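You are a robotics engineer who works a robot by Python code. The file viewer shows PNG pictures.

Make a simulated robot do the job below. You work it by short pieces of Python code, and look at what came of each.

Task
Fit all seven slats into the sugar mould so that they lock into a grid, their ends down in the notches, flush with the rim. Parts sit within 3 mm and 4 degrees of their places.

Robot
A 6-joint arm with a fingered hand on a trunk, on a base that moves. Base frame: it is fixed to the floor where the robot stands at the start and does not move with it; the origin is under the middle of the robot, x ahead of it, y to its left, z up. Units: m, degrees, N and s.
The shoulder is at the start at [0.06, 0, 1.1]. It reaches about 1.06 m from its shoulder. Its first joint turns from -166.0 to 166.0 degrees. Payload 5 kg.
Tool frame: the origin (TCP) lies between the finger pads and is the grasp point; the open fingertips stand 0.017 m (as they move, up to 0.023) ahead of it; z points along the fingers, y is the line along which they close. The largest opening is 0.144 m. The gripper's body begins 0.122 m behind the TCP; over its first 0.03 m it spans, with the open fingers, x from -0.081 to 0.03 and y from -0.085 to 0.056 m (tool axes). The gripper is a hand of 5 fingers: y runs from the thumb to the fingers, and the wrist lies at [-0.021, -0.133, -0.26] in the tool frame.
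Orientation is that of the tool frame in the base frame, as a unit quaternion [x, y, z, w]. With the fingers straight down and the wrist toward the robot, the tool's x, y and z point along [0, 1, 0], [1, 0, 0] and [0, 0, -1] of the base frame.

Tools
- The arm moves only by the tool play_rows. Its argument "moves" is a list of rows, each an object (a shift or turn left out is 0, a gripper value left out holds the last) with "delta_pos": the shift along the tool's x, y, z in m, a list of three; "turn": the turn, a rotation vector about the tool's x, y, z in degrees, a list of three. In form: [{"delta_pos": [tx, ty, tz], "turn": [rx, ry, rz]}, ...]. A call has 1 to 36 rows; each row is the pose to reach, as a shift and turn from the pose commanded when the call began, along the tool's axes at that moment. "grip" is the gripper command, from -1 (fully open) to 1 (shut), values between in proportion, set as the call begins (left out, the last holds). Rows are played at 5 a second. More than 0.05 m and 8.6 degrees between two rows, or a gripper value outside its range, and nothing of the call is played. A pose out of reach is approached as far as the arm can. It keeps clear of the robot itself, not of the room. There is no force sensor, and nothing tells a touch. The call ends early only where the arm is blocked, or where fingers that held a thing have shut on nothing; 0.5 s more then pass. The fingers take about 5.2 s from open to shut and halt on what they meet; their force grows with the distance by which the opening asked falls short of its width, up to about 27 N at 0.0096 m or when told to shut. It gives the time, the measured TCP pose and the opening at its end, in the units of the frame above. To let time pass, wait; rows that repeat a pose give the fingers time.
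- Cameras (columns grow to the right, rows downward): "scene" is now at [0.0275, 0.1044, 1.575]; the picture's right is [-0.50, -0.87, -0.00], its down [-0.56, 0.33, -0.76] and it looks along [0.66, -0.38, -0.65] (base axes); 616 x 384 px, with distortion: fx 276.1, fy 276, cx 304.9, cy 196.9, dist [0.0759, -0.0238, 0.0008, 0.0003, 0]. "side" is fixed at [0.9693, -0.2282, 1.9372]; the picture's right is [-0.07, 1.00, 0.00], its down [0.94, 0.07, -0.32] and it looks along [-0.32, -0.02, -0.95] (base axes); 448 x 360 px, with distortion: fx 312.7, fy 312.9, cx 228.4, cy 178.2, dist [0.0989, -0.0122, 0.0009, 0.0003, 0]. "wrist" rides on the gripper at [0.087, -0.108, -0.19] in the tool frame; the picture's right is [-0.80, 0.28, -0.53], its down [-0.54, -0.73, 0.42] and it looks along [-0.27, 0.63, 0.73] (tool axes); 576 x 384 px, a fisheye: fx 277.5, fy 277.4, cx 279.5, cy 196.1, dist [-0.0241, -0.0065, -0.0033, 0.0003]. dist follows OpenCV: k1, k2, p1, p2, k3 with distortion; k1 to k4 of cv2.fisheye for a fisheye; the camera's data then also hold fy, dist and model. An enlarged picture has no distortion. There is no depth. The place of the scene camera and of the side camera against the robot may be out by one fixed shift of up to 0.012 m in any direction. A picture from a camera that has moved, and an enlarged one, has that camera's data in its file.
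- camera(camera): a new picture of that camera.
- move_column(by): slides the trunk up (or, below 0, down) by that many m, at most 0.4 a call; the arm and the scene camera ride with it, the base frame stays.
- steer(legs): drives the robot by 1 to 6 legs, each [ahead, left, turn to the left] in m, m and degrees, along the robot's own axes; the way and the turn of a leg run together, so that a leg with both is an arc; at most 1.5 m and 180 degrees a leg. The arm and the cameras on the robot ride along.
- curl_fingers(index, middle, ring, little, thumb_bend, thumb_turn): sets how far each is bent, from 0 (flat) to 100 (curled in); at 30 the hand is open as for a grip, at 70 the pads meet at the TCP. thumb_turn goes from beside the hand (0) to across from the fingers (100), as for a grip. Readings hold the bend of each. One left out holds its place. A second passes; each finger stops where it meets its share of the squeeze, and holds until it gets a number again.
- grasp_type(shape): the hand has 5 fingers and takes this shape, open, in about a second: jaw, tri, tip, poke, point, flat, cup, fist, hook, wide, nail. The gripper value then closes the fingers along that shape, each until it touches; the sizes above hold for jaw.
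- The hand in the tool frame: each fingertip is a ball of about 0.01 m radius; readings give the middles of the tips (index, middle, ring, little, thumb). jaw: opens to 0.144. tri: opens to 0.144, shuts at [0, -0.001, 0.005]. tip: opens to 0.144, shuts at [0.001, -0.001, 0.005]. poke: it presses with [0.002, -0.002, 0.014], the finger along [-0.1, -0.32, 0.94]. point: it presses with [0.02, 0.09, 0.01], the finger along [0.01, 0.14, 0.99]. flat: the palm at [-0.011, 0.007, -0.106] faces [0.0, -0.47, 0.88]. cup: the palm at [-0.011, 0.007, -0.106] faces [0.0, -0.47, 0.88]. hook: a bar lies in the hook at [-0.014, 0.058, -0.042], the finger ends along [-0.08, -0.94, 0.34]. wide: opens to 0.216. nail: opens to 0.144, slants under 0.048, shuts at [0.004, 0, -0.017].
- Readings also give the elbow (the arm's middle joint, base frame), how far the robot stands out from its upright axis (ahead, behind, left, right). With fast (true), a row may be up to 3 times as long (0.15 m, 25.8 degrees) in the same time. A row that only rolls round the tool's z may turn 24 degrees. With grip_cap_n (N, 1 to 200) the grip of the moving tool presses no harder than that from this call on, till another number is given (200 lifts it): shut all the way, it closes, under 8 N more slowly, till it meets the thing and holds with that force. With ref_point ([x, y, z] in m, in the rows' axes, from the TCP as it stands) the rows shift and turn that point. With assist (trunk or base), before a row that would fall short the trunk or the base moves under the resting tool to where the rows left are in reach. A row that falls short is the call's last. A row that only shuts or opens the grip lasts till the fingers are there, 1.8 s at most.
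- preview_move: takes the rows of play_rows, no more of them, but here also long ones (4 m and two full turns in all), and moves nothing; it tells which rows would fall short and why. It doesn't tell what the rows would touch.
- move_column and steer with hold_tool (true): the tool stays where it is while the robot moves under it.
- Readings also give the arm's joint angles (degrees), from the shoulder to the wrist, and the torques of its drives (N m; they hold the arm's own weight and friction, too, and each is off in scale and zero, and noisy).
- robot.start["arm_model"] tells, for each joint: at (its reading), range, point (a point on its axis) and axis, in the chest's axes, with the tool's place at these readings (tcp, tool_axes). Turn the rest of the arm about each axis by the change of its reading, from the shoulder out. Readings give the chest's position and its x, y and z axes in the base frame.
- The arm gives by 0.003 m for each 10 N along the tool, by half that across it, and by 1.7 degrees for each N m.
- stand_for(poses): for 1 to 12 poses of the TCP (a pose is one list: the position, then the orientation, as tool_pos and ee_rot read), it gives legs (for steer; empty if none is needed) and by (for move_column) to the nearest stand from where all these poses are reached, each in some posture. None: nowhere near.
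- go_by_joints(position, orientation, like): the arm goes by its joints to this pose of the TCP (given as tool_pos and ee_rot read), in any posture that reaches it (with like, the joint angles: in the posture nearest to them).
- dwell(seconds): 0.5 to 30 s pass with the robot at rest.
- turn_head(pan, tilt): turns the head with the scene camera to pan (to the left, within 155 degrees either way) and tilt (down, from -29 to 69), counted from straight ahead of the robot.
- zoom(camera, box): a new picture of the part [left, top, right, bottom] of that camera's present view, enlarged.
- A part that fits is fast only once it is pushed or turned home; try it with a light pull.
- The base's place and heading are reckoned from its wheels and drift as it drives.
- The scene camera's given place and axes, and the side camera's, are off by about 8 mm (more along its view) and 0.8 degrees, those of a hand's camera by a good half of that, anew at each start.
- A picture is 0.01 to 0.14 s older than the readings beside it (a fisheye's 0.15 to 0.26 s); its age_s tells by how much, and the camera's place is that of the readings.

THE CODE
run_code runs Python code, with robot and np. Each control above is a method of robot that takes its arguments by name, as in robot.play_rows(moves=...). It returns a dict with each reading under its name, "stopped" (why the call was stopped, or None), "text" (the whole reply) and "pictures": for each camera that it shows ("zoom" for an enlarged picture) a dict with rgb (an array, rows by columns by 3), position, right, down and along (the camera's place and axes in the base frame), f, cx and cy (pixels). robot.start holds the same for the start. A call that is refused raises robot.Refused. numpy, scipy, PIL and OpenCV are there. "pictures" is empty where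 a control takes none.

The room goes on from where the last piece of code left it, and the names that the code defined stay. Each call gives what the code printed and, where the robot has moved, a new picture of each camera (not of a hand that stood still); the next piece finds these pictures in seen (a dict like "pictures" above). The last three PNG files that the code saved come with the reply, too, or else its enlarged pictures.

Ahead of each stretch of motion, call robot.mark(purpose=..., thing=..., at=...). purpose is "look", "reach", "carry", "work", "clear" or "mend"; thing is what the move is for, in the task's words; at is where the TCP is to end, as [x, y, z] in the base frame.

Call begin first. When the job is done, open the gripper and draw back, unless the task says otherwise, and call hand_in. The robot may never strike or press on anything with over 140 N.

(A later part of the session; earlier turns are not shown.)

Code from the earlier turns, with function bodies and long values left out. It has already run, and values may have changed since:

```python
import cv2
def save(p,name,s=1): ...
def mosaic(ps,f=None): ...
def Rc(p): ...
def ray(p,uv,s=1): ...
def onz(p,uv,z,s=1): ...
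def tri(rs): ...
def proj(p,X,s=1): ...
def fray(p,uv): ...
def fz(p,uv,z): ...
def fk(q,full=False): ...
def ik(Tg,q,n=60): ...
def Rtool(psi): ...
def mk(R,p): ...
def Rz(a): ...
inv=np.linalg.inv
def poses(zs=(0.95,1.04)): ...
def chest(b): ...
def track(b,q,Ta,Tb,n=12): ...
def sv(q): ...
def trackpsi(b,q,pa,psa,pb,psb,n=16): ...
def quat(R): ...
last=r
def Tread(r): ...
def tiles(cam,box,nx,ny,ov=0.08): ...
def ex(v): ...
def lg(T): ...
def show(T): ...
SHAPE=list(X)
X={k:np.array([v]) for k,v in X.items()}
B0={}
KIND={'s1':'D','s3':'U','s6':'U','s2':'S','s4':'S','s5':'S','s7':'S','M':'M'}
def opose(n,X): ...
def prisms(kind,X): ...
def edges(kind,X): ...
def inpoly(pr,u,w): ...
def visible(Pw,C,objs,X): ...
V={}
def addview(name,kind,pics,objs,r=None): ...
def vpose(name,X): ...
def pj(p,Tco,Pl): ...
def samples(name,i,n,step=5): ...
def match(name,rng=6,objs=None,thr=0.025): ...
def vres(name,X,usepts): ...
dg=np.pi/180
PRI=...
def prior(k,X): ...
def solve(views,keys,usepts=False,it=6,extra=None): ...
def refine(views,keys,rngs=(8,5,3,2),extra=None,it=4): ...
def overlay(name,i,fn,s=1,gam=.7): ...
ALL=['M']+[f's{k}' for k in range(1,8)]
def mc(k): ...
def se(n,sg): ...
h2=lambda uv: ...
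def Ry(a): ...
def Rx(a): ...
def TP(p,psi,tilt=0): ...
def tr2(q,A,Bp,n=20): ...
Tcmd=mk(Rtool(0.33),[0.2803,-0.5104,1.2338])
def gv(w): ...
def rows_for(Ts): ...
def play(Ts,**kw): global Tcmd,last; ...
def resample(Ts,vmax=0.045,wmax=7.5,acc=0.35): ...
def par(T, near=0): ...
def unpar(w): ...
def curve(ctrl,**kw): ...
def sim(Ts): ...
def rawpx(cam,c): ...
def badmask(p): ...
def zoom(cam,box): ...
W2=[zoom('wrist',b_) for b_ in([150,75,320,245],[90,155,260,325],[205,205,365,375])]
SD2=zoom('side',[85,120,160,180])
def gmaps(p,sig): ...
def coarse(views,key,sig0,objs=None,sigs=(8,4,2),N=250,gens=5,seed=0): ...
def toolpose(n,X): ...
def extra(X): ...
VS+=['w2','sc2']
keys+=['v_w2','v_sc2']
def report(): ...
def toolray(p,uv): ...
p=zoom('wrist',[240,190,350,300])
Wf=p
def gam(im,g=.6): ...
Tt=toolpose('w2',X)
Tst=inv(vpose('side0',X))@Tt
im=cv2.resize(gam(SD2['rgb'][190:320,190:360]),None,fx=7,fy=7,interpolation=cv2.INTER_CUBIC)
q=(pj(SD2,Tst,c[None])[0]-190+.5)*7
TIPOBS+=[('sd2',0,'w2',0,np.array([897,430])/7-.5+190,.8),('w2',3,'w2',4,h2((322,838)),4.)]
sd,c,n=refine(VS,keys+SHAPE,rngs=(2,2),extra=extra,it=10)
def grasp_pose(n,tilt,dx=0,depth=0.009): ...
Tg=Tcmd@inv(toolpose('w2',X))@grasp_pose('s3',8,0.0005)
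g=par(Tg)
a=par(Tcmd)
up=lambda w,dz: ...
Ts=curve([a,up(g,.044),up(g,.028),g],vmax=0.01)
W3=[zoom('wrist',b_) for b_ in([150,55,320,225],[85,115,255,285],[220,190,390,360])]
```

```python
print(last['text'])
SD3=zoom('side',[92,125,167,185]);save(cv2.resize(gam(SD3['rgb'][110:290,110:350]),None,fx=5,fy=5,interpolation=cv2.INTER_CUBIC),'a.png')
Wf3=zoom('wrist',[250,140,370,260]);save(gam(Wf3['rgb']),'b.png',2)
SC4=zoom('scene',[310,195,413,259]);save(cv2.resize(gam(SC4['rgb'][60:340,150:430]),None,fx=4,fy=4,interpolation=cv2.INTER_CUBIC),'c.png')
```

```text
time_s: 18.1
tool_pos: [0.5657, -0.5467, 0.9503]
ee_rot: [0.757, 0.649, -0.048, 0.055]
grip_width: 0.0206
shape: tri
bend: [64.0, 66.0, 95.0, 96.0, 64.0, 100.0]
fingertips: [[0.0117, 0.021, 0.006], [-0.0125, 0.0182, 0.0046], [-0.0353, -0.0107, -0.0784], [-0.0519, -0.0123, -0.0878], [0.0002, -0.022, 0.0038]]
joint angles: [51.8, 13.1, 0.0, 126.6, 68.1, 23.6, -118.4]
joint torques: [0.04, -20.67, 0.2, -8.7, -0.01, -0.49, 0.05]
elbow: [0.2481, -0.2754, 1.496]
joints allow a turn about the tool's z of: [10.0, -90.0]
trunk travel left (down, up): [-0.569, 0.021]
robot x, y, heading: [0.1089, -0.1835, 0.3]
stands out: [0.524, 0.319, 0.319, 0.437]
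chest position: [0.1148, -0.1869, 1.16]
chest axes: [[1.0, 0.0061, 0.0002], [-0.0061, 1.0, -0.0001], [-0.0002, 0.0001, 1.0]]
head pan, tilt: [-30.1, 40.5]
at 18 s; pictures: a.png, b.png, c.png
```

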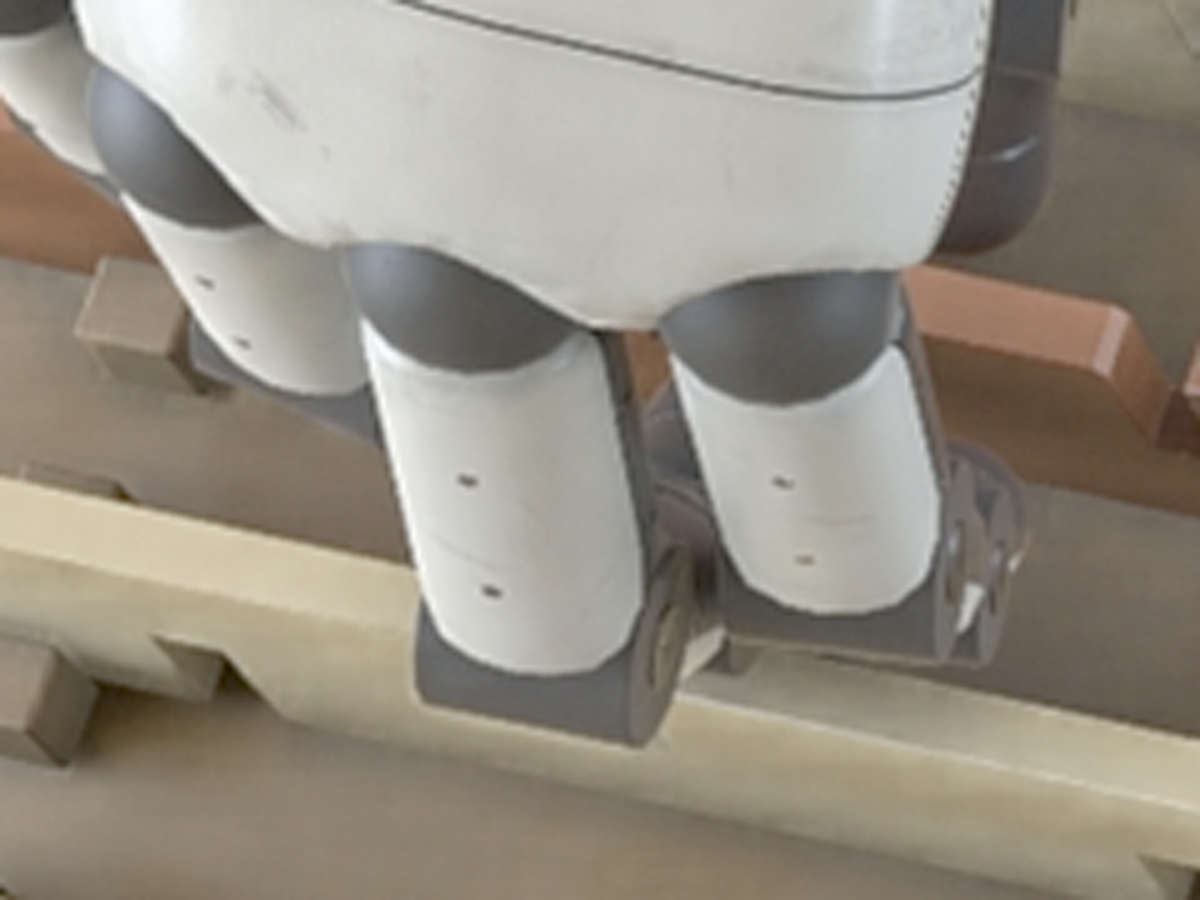

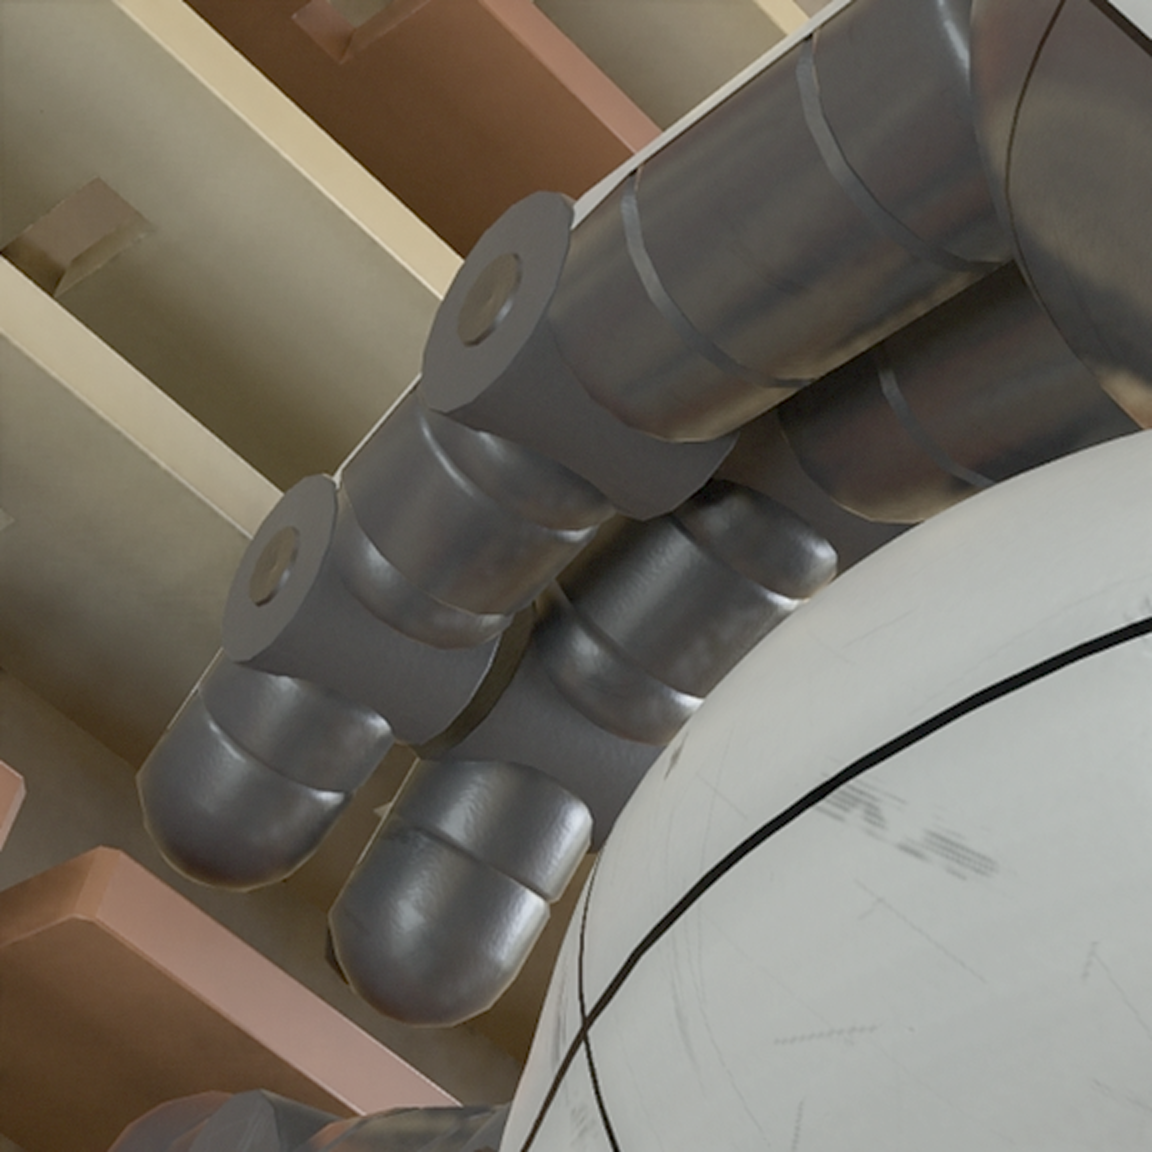

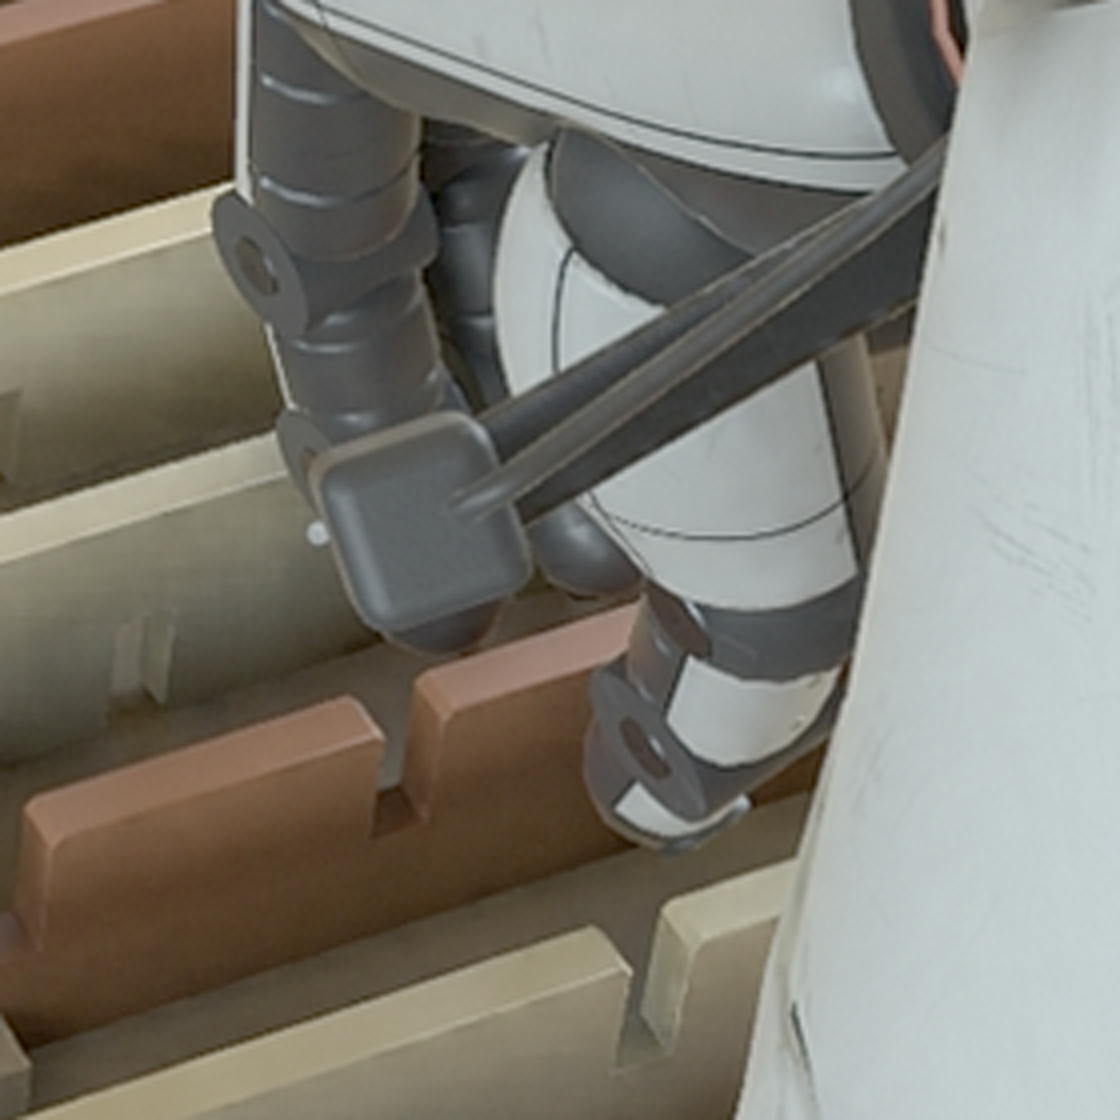

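```python
g2=up(g,0.0055);g2[5]=-3.5
Ts=curve([par(Tcmd),g2],wmax=3)
robot.mark(purpose='reach',thing='long slat with slots up',at=g2[:3].tolist())
r=play(Ts+[Ts[-1]],grip=1,grip_cap_n=18);print(r['text'])
def wview(name,objs,boxes=([150,55,320,225],[85,105,255,275],[220,190,390,360])):
    addview(name,'wrist',[zoom('wrist',b_) for b_ in boxes],objs,last);V[name]['cmd']=Tcmd.copy()
def wov(name,fn='a.png'): save(np.hstack([overlay(name,i,None) for i in range(len(V[name]['pics']))]),fn)
def clone(n,new,T=None):
    KIND[new]=KIND[n];B0[new]=opose(n,X) if T is None else T.copy();X[new]=np.zeros(6)
clone('s3','h3a')
wview('w4',['s1','s2','h3a','s4','s5','s6','s7'])
coarse(['w4'],'v_w4',[.0015]*3+[.15*dg]*3,sigs=(4,2));refine(['w4'],['v_w4','h3a'],rngs=(5,3,2))
print(show(ex(X['v_w4'])),show(inv(toolpose('w4',X))@opose('h3a',X)),show(inv(Tcmd)@toolpose('w4',X)),show(ex(X['h3a'])),sep='\n');wov('w4')
```

```text
t 19.6 pos [0.5633, -0.5466, 0.9469] read-cmd mm [ 0.4 -0.7 -0.2] rot [0.11 0.1  0.09] w 0.0039 chest z 1.1613
time_s: 19.6
tool_pos: [0.5633, -0.5466, 0.9469]
ee_rot: [0.759, 0.647, -0.033, 0.067]
grip_width: 0.0039
shape: tri
bend: [69.0, 70.0, 98.0, 100.0, 69.0, 100.0]
fingertips: [[0.0118, 0.0109, 0.0063], [-0.0129, 0.0107, 0.005], [-0.0346, -0.0103, -0.0847], [-0.0518, -0.0106, -0.0941], [0.0005, -0.0128, 0.0039]]
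joint angles: [53.2, 13.0, 0.0, 128.3, 76.5, 25.4, -128.0]
joint torques: [-1.17, -31.75, 0.18, -15.8, 1.08, 0.69, 0.24]
elbow: [0.2459, -0.2819, 1.4984]
joints allow a turn about the tool's z of: [10.0, -90.0]
trunk travel left (down, up): [-0.569, 0.021]
robot x, y, heading: [0.1089, -0.1836, 0.3]
stands out: [0.514, 0.319, 0.319, 0.437]
chest position: [0.1149, -0.1868, 1.1613]
chest axes: [[1.0, 0.006, -0.0005], [-0.006, 1.0, 0.0006], [0.0005, -0.0006, 1.0]]
head pan, tilt: [-30.1, 40.5]
p(mm) [-0.1 -0.1 -1. ] rpy [ 0.06 -0.07 -0.02]
p(mm) [-0.8  1.  -4.3] rpy [-176.77    8.02   -0.12]
p(mm) [ 0.4 -0.7 -0.3] rpy [ 0.1   0.09 -0.  ]
p(mm) [-0.2 -0.   1.3] rpy [-0.16 -0.14 -0.13]
at 20 s; pictures: scene, wrist, side, a.png
```

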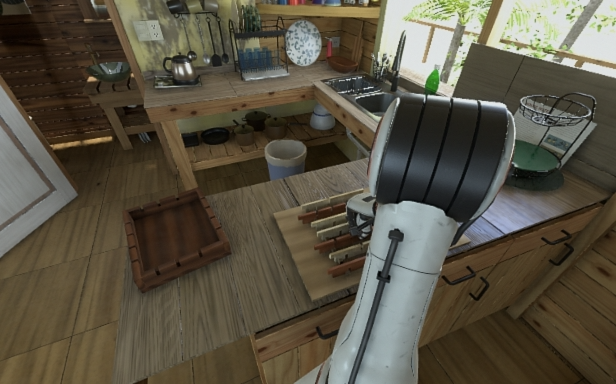

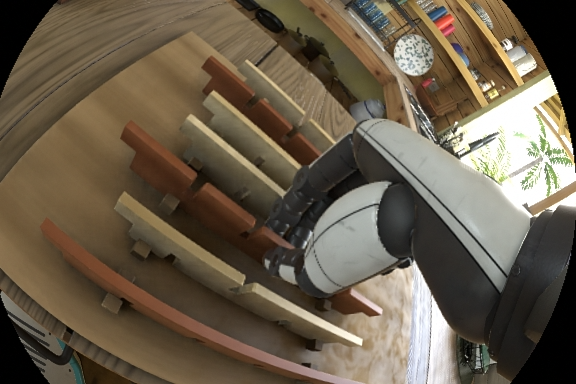

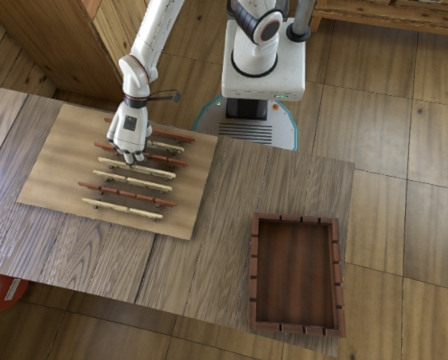

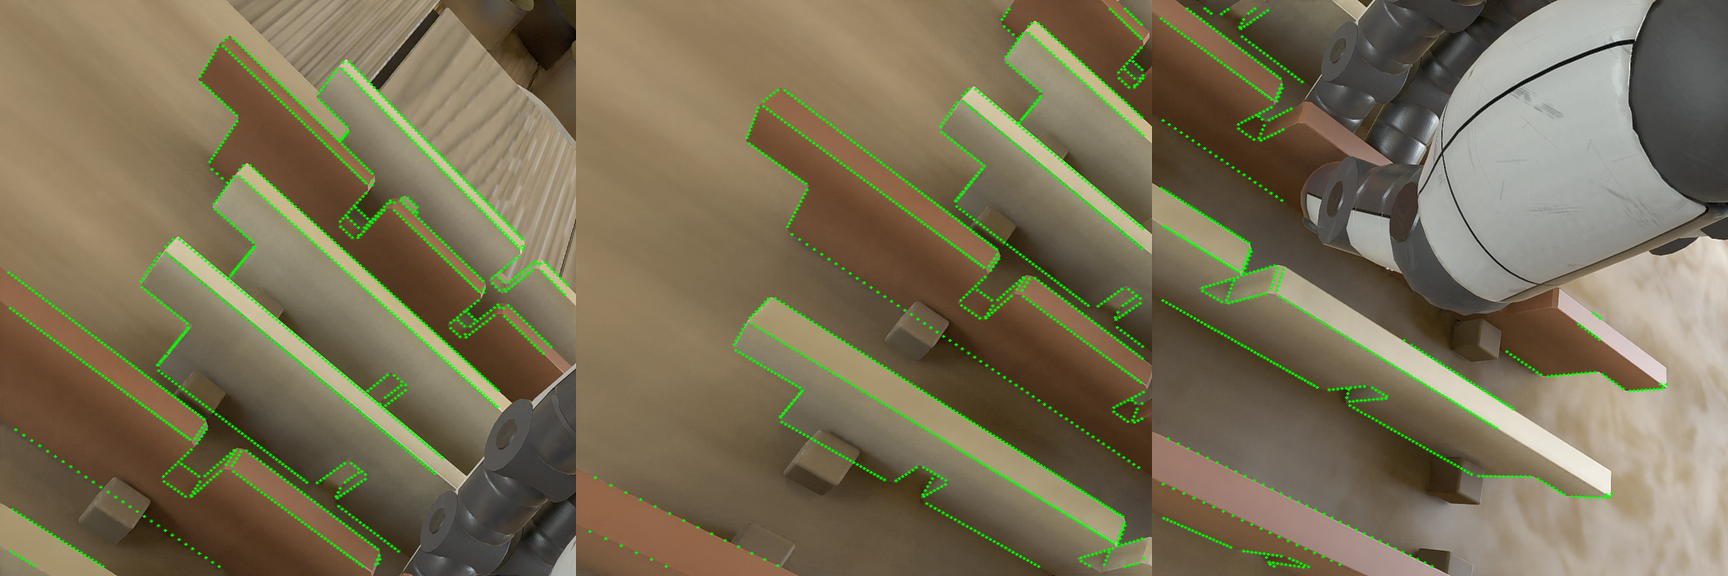

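```python
def home(slot,Mn='M'):
    if slot[0]=='L': return opose(Mn,X)@mk(Rz(180),[0,X['a'+slot[1]][0],0])
    return opose(Mn,X)@mk(Rz(90),[X['p'][0]*(int(slot[1])-2.5),0,0])
def Tz(dz): return mk(np.eye(3),[0,0,dz])
G=inv(toolpose('w4',X))@opose('h3a',X)
a=par(Tcmd);g=par(Tz(0.056)@home('L3')@inv(G),90);print(g)
m=up(g,.035)
Ts=curve([a,up(a,.02),up(a,.11),m,g],vmax=0.035,wmax=7,acc=0.25)
if sim(Ts):
    print(robot.preview_move(moves=rows_for(Ts))['text'])
    robot.mark(purpose='carry',thing='long slat with slots up',at=up(g,-.056)[:3].tolist())
    r=play(Ts);print(r['fingertips'],r['joint torques'])
```

```text
[ 0.9001  0.0464  1.0092 90.4529  8.0226 -3.242 ]
rows 26 err 0.0 minsv 0.046 maxdq 9.7 q [  -6.   55.    0.   51.   20.   80. -124.]
every row is in reach
fingertips at the last pose, as now bent (base frame): [[0.89, 0.058, 1.003], [0.915, 0.058, 1.007], [0.924, 0.032, 1.098], [0.939, 0.031, 1.109], [0.902, 0.034, 1.005]]
t 26.0 pos [0.9016, 0.045, 1.0118] read-cmd mm [ 1.5 -1.4  2.6] rot [-0.04  0.21 -0.22] w 0.0035 chest z 1.1596
[[0.0121, 0.0102, 0.0057], [-0.0129, 0.0107, 0.005], [-0.0359, -0.0062, -0.0925], [-0.0533, -0.0082, -0.0997], [0.0005, -0.0128, 0.0039]] [-1.27, -57.34, 0.21, -18.05, 2.82, 0.7, 0.12]
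at 26 s; pictures: scene, wrist, side
```

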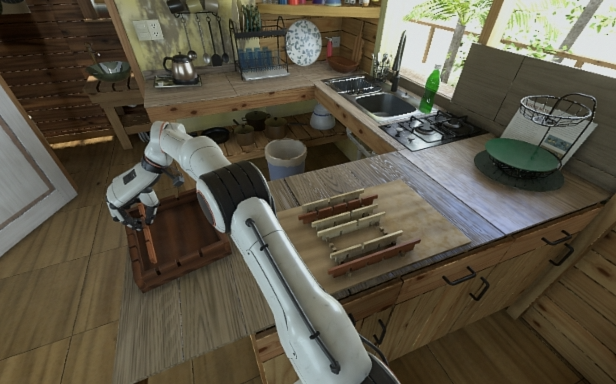

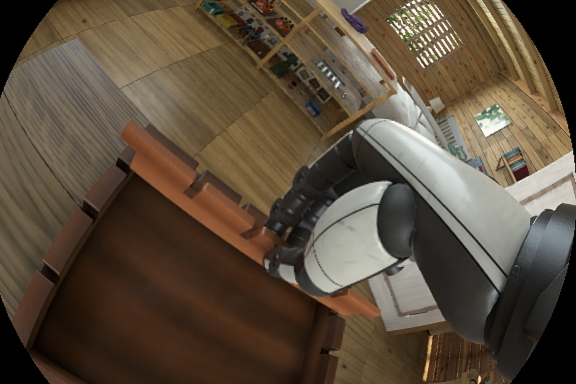

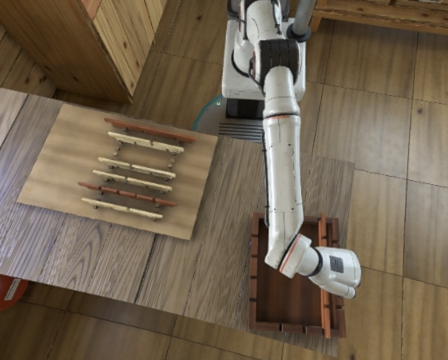

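```python
def campose(cam):
    p=robot.camera(camera=cam)['pictures'][cam];return mk(Rc(p),p['position'])@ex(X['cal_'+cam])
def zat(cam,Pw,w,Tc=None):
    Tc=campose(cam) if Tc is None else Tc;uv=rawpx(cam,(inv(Tc)@np.r_[Pw,1])[:3])[0]
    Wd,Hd=dict(side=(448,360),scene=(616,384),wrist=(576,384))[cam];h=w*(1 if cam=='wrist' else Hd/Wd)
    l=np.clip(uv[0]-w/2,0,Wd-w);t=np.clip(uv[1]-h/2,0,Hd-h);return zoom(cam,[l,t,l+w,t+h])
def pt(T,p): return (T@np.r_[p,1])[:3]
def mviews(tag,objs,Th,L):
    wview('w'+tag,objs,([95,105,265,275],[270,250,400,380],[20,170,190,340]))
    Tc=campose('side');addview('sd'+tag,'side',[zat('side',pt(Th,[s*(L/2-.04),0,0]),72,Tc) for s in(1,-1)],objs)
    Tc=campose('scene');addview('sc'+tag,'scene',[zat('scene',pt(opose('M',X),[s*.1,0,0]),104,Tc) for s in(1,-1)],objs)
    return ['w'+tag,'sd'+tag,'sc'+tag]
def mov(tag):
    wov('w'+tag,'a.png');save(np.hstack([overlay('sd'+tag,i,None,2) for i in range(2)]),'b.png');save(np.vstack([overlay('sc'+tag,i,None,2) for i in range(2)]),'c.png')
clone('s3','h3b',Tread(last)@G)
vs=mviews('5',['M','h3b'],home('L3'),.325)
B0['h3b']=toolpose('w5',X)@G
coarse(['w5'],'h3b',[.001]*3+[1*dg,.3*dg,.3*dg],objs=['h3b'],sigs=(4,2));G1=inv(toolpose('w5',X))@opose('h3b',X)
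coarse(['w5'],'v_w5',[.003]*3+[.2*dg]*3,objs=['M']);B0['h3b']=toolpose('w5',X)@G1;X['h3b'][:]=0
print(show(ex(X['v_w5'])))
sd,c,n=refine(vs,['v_w5','v_sc5','h3b'],rngs=(4,3,2));print(c,n,sd['h3b']*1000)
print(show(ex(X['v_w5'])),show(inv(toolpose('w5',X))@opose('h3b',X)),show(inv(Tcmd)@toolpose('w5',X)),show(inv(home('L3'))@opose('h3b',X)),sep='\n');mov('5')
```

```text
p(mm) [ 1.1  3.2 -1.1] rpy [ 0.02 -0.06 -0.07]
187.0664071024534 4218 [0.1005 0.0844 0.1728 1.8347 1.4923 0.6662]
p(mm) [ 1.2  3.1 -1.3] rpy [-0.13 -0.05 -0.03]
p(mm) [-0.8  0.5 -4.5] rpy [-176.69    8.43    0.08]
p(mm) [ 1.3 -2.8 -1.1] rpy [0.14 0.14 0.25]
p(mm) [ 1.4  3.3 56.9] rpy [ 0.16 -0.57 -0.43]
at 26 s; pictures: a.png, b.png, c.png
```

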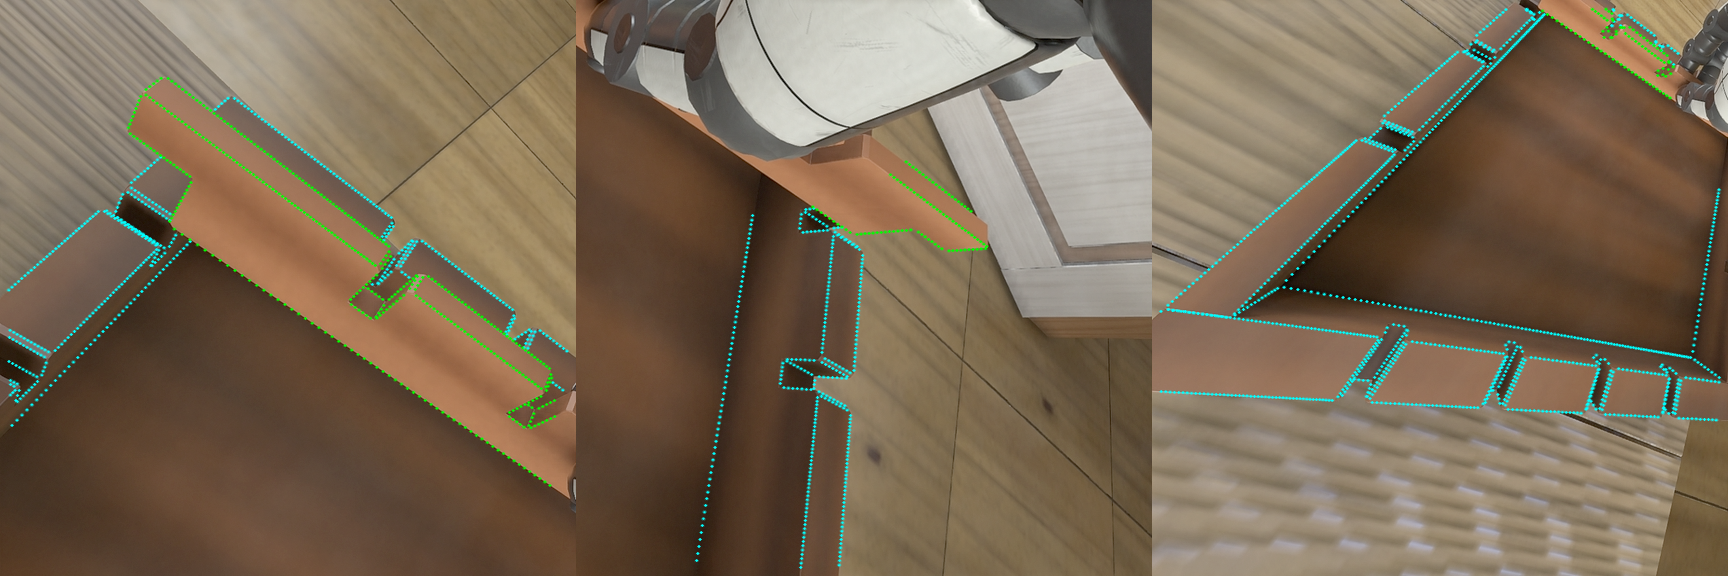

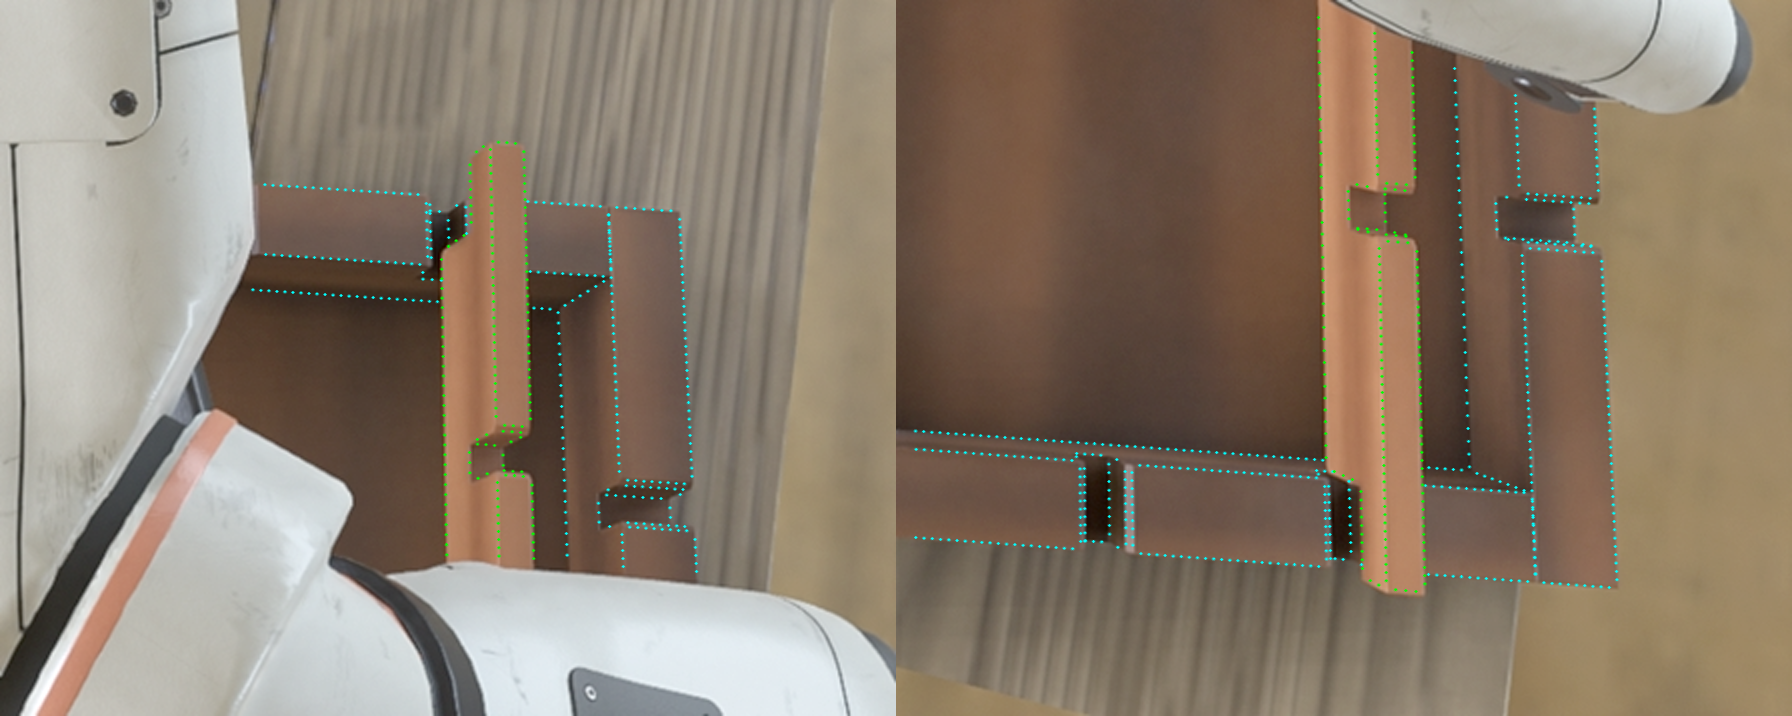

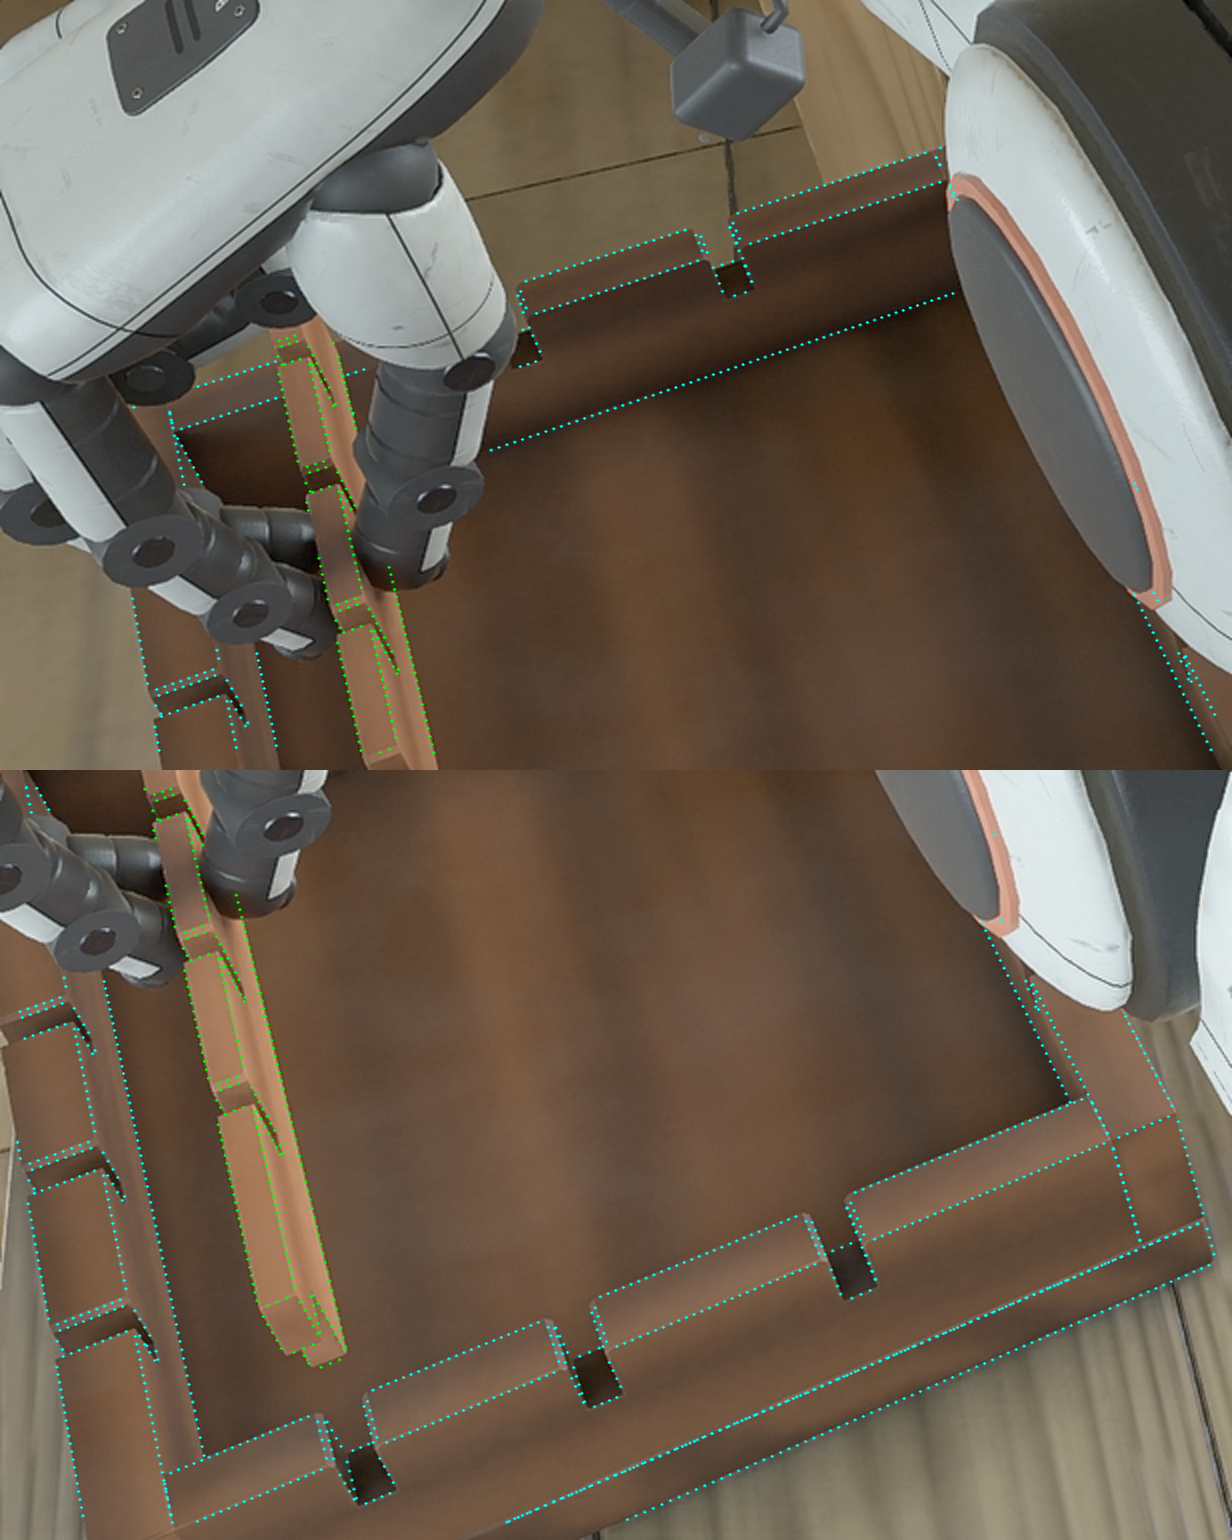

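```python
VS+=['w3','w4']+vs;keys+=['v_w3','v_w4','h3a','v_w5','v_sc5','h3b']
sd,c,n=refine(VS,keys+SHAPE,rngs=(2,2),extra=extra,it=8);print(c,n);report()
def err(h,slot,Mn='M'):
    E=inv(home(slot,Mn))@opose(h,X);L=X['LS' if slot[0]=='S' else 'LL'][0]/2
    print('err',show(E),' ears',(pt(E,[L,0,-.017])-[L,0,-.017]).round(4)*1000,(pt(E,[-L,0,-.017])-[-L,0,-.017]).round(4)*1000);return E
def aim(h,slot,dz,Mn='M'): return par(Tz(dz)@home(slot,Mn)@inv(opose(h,X))@Tcmd,par(Tcmd)[3])
for w in('w2','w4','w5'):print(show(inv(V[w]['cmd'])@toolpose(w,X)))
err('h3b','L3')
Ts=curve([par(Tcmd),aim('h3b','L3',.052),aim('h3b','L3',.046),aim('h3b','L3',.022)],vmax=0.006)
if sim(Ts):
    r=play(Ts);print(r['fingertips'],r['joint torques'])
def measure(tag,src,slot,Gp,others=(),prev=None):
    h='h'+tag;clone(src,h,Tcmd@Gp);L=X['LS' if slot[0]=='S' else 'LL'][0];Mn='M'+tag;clone(Mcur[0],Mn)
    PRI[Mn]=(np.zeros(6),np.r_[.003,.003,1e-5,1e-5,1e-5,dg])
    vs=mviews(tag,[Mn,h]+list(others),home(slot,Mn),L);w='w'+tag
    B0[h]=toolpose(w,X)@Gp
    coarse([w],h,[.001]*3+[1*dg,.3*dg,.3*dg],objs=[h],sigs=(5,2),N=160);G1=inv(toolpose(w,X))@opose(h,X)
    coarse([w],'v_'+w,[.002]*3+[.15*dg]*3,objs=[Mn]+list(others),sigs=(5,2),N=160);B0[h]=toolpose(w,X)@G1;X[h][:]=0
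    sd,c,n=refine(vs,['v_'+w,'v_sc'+tag,h,Mn],rngs=(4,3,2));G1=inv(toolpose(w,X))@opose(h,X);Mcur[0]=Mn
    print('fit',round(c/n,3),n,'| mould moved',show(inv(opose('M',X))@opose(Mn,X)));print('in hand',show(G1));print('tool-cmd',show(inv(Tcmd)@toolpose(w,X)));err(h,slot,Mn)
    return G1
Mcur=['M']
G=measure('6','s3','L3',inv(toolpose('w5',X))@opose('h3b',X));mov('6')
```

```text
787.7362234420091 26301
{'LL': 324.82, 'LS': 261.38, 't': 7.9, 'H': 43.46, 'he': 17.18, 'BL': 288.89, 'BS': 225.68, 'ws': 9.13, 'ds': 22.39, 'dsd': 22.25, 'c': 1.21, 'p': 59.82, 'a1': -43.81, 'a2': 19.94, 'a3': 73.74, 'ML': 326.84, 'MW': 262.8, 'tw': 17.72, 'Hm': 44.38, 'Ht': 62.35, 'wn': 9.0, 'dn': 17.55, 'cn': 1.22}
M p(mm) [901.8 -28.8 957.1] rpy [-0.01 -0.    0.39] [0.657  0.6301 0.7183]
s1 p(mm) [ 468.3 -531.   949.9] rpy [ 0.04  0.   81.11] [0.4758 0.465  0.7029]
s2 p(mm) [ 515.5 -538.4  949.9] rpy [-0.    0.   81.12] [0.4668 0.4665 0.6986]
s3 p(mm) [ 562.7 -545.8  949.9] rpy [ 0.   0.  81.1] [0.4667 0.4739 0.6975]
s4 p(mm) [ 610.  -553.2  949.9] rpy [ -0.     0.   -98.93] [0.475  0.4867 0.698 ]
s5 p(mm) [ 657.3 -560.5  949.8] rpy [  0.01   0.   -98.9 ] [0.4889 0.5044 0.6997]
s6 p(mm) [ 704.5 -568.   949.7] rpy [ 0.01  0.   81.1 ] [0.506  0.5268 0.7027]
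s7 p(mm) [ 751.7 -575.4  949.8] rpy [-0.01 -0.   81.12] [0.5337 0.5532 0.7073]
cal_side p(mm) [ 6.   0.9 13.7] rpy [ 0.12 -0.05 -0.17]
cal_scene p(mm) [  0.6  19.8 -14.6] rpy [0.2  0.92 0.85]
cal_wrist p(mm) [-2.4  3.9 -8.7] rpy [-0.47 -0.68  0.19]
v_w1 p(mm) [0.8 0.1 0. ] rpy [-0.01 -0.01  0.02]
v_sc1 p(mm) [ 0.  -0.1 -0. ] rpy [-0.    0.02  0.02]
v_w0 p(mm) [-0.8  4.8 -0.3] rpy [ 0.16  0.   -0.17]
v_sc0 p(mm) [ 2.1 -3.3  0.6] rpy [-0.08 -0.19 -0.14]
v_w2 p(mm) [-0.  0.  1.] rpy [0.02 0.08 0.11]
v_sc2 p(mm) [ 0.1 -0.1 -0.1] rpy [-0.    0.01  0.02]
v_w3 p(mm) [-0.2  1.2  0.3] rpy [ 0.13  0.02 -0.07]
v_w4 p(mm) [-0.4 -0.4 -0.5] rpy [ 0.05 -0.07  0.02]
v_w5 p(mm) [ 0.2  0.8 -0.7] rpy [-0.12 -0.01  0.  ]
v_sc5 p(mm) [-0.2  0.3  0. ] rpy [0.02 0.02 0.01]
p(mm) [ 0.8 -0.2  0.6] rpy [ 0.06 -0.02 -0.21]
p(mm) [ 0.1 -1.   0.1] rpy [0.08 0.09 0.04]
p(mm) [ 0.3 -5.1 -0.5] rpy [0.15 0.17 0.29]
err p(mm) [ 1.3  3.3 56.8] rpy [ 0.21 -0.58 -0.44]  ears [ 1.5  2.1 58.4] [ 1.5  4.6 55.2]
rows 9 err 0.0 minsv 0.064 maxdq 0.7 q [  -7.   57.    0.   52.   22.   77. -126.]
t 28.2 pos [0.9026, 0.0491, 0.9746] read-cmd mm [ 1.2 -0.6  0.2] rot [-0.17  0.32 -0.21] w 0.0035 chest z 1.1596
[[0.012, 0.0114, 0.0058], [-0.0129, 0.0107, 0.005], [-0.0359, -0.0062, -0.0925], [-0.0533, -0.0082, -0.0997], [0.0005, -0.0128, 0.0039]] [-0.83, -57.75, 0.56, -18.79, 2.96, 0.42, 0.11]
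fit 0.039 4285 | mould moved p(mm) [ 0.  -0.1  0. ] rpy [0.   0.   0.04]
in hand p(mm) [-0.5  1.  -3.8] rpy [-176.76    8.18    0.35]
tool-cmd p(mm) [-0.5 -5.2 -1.1] rpy [0.18 0.03 0.18]
err p(mm) [-0.5 -0.2 22.1] rpy [-0.11  0.35 -0.07]  ears [-0.6 -0.5 21.1] [-0.6 -0.1 23.1]
at 28 s; pictures: scene, wrist, side, a.png, b.png, c.png
```

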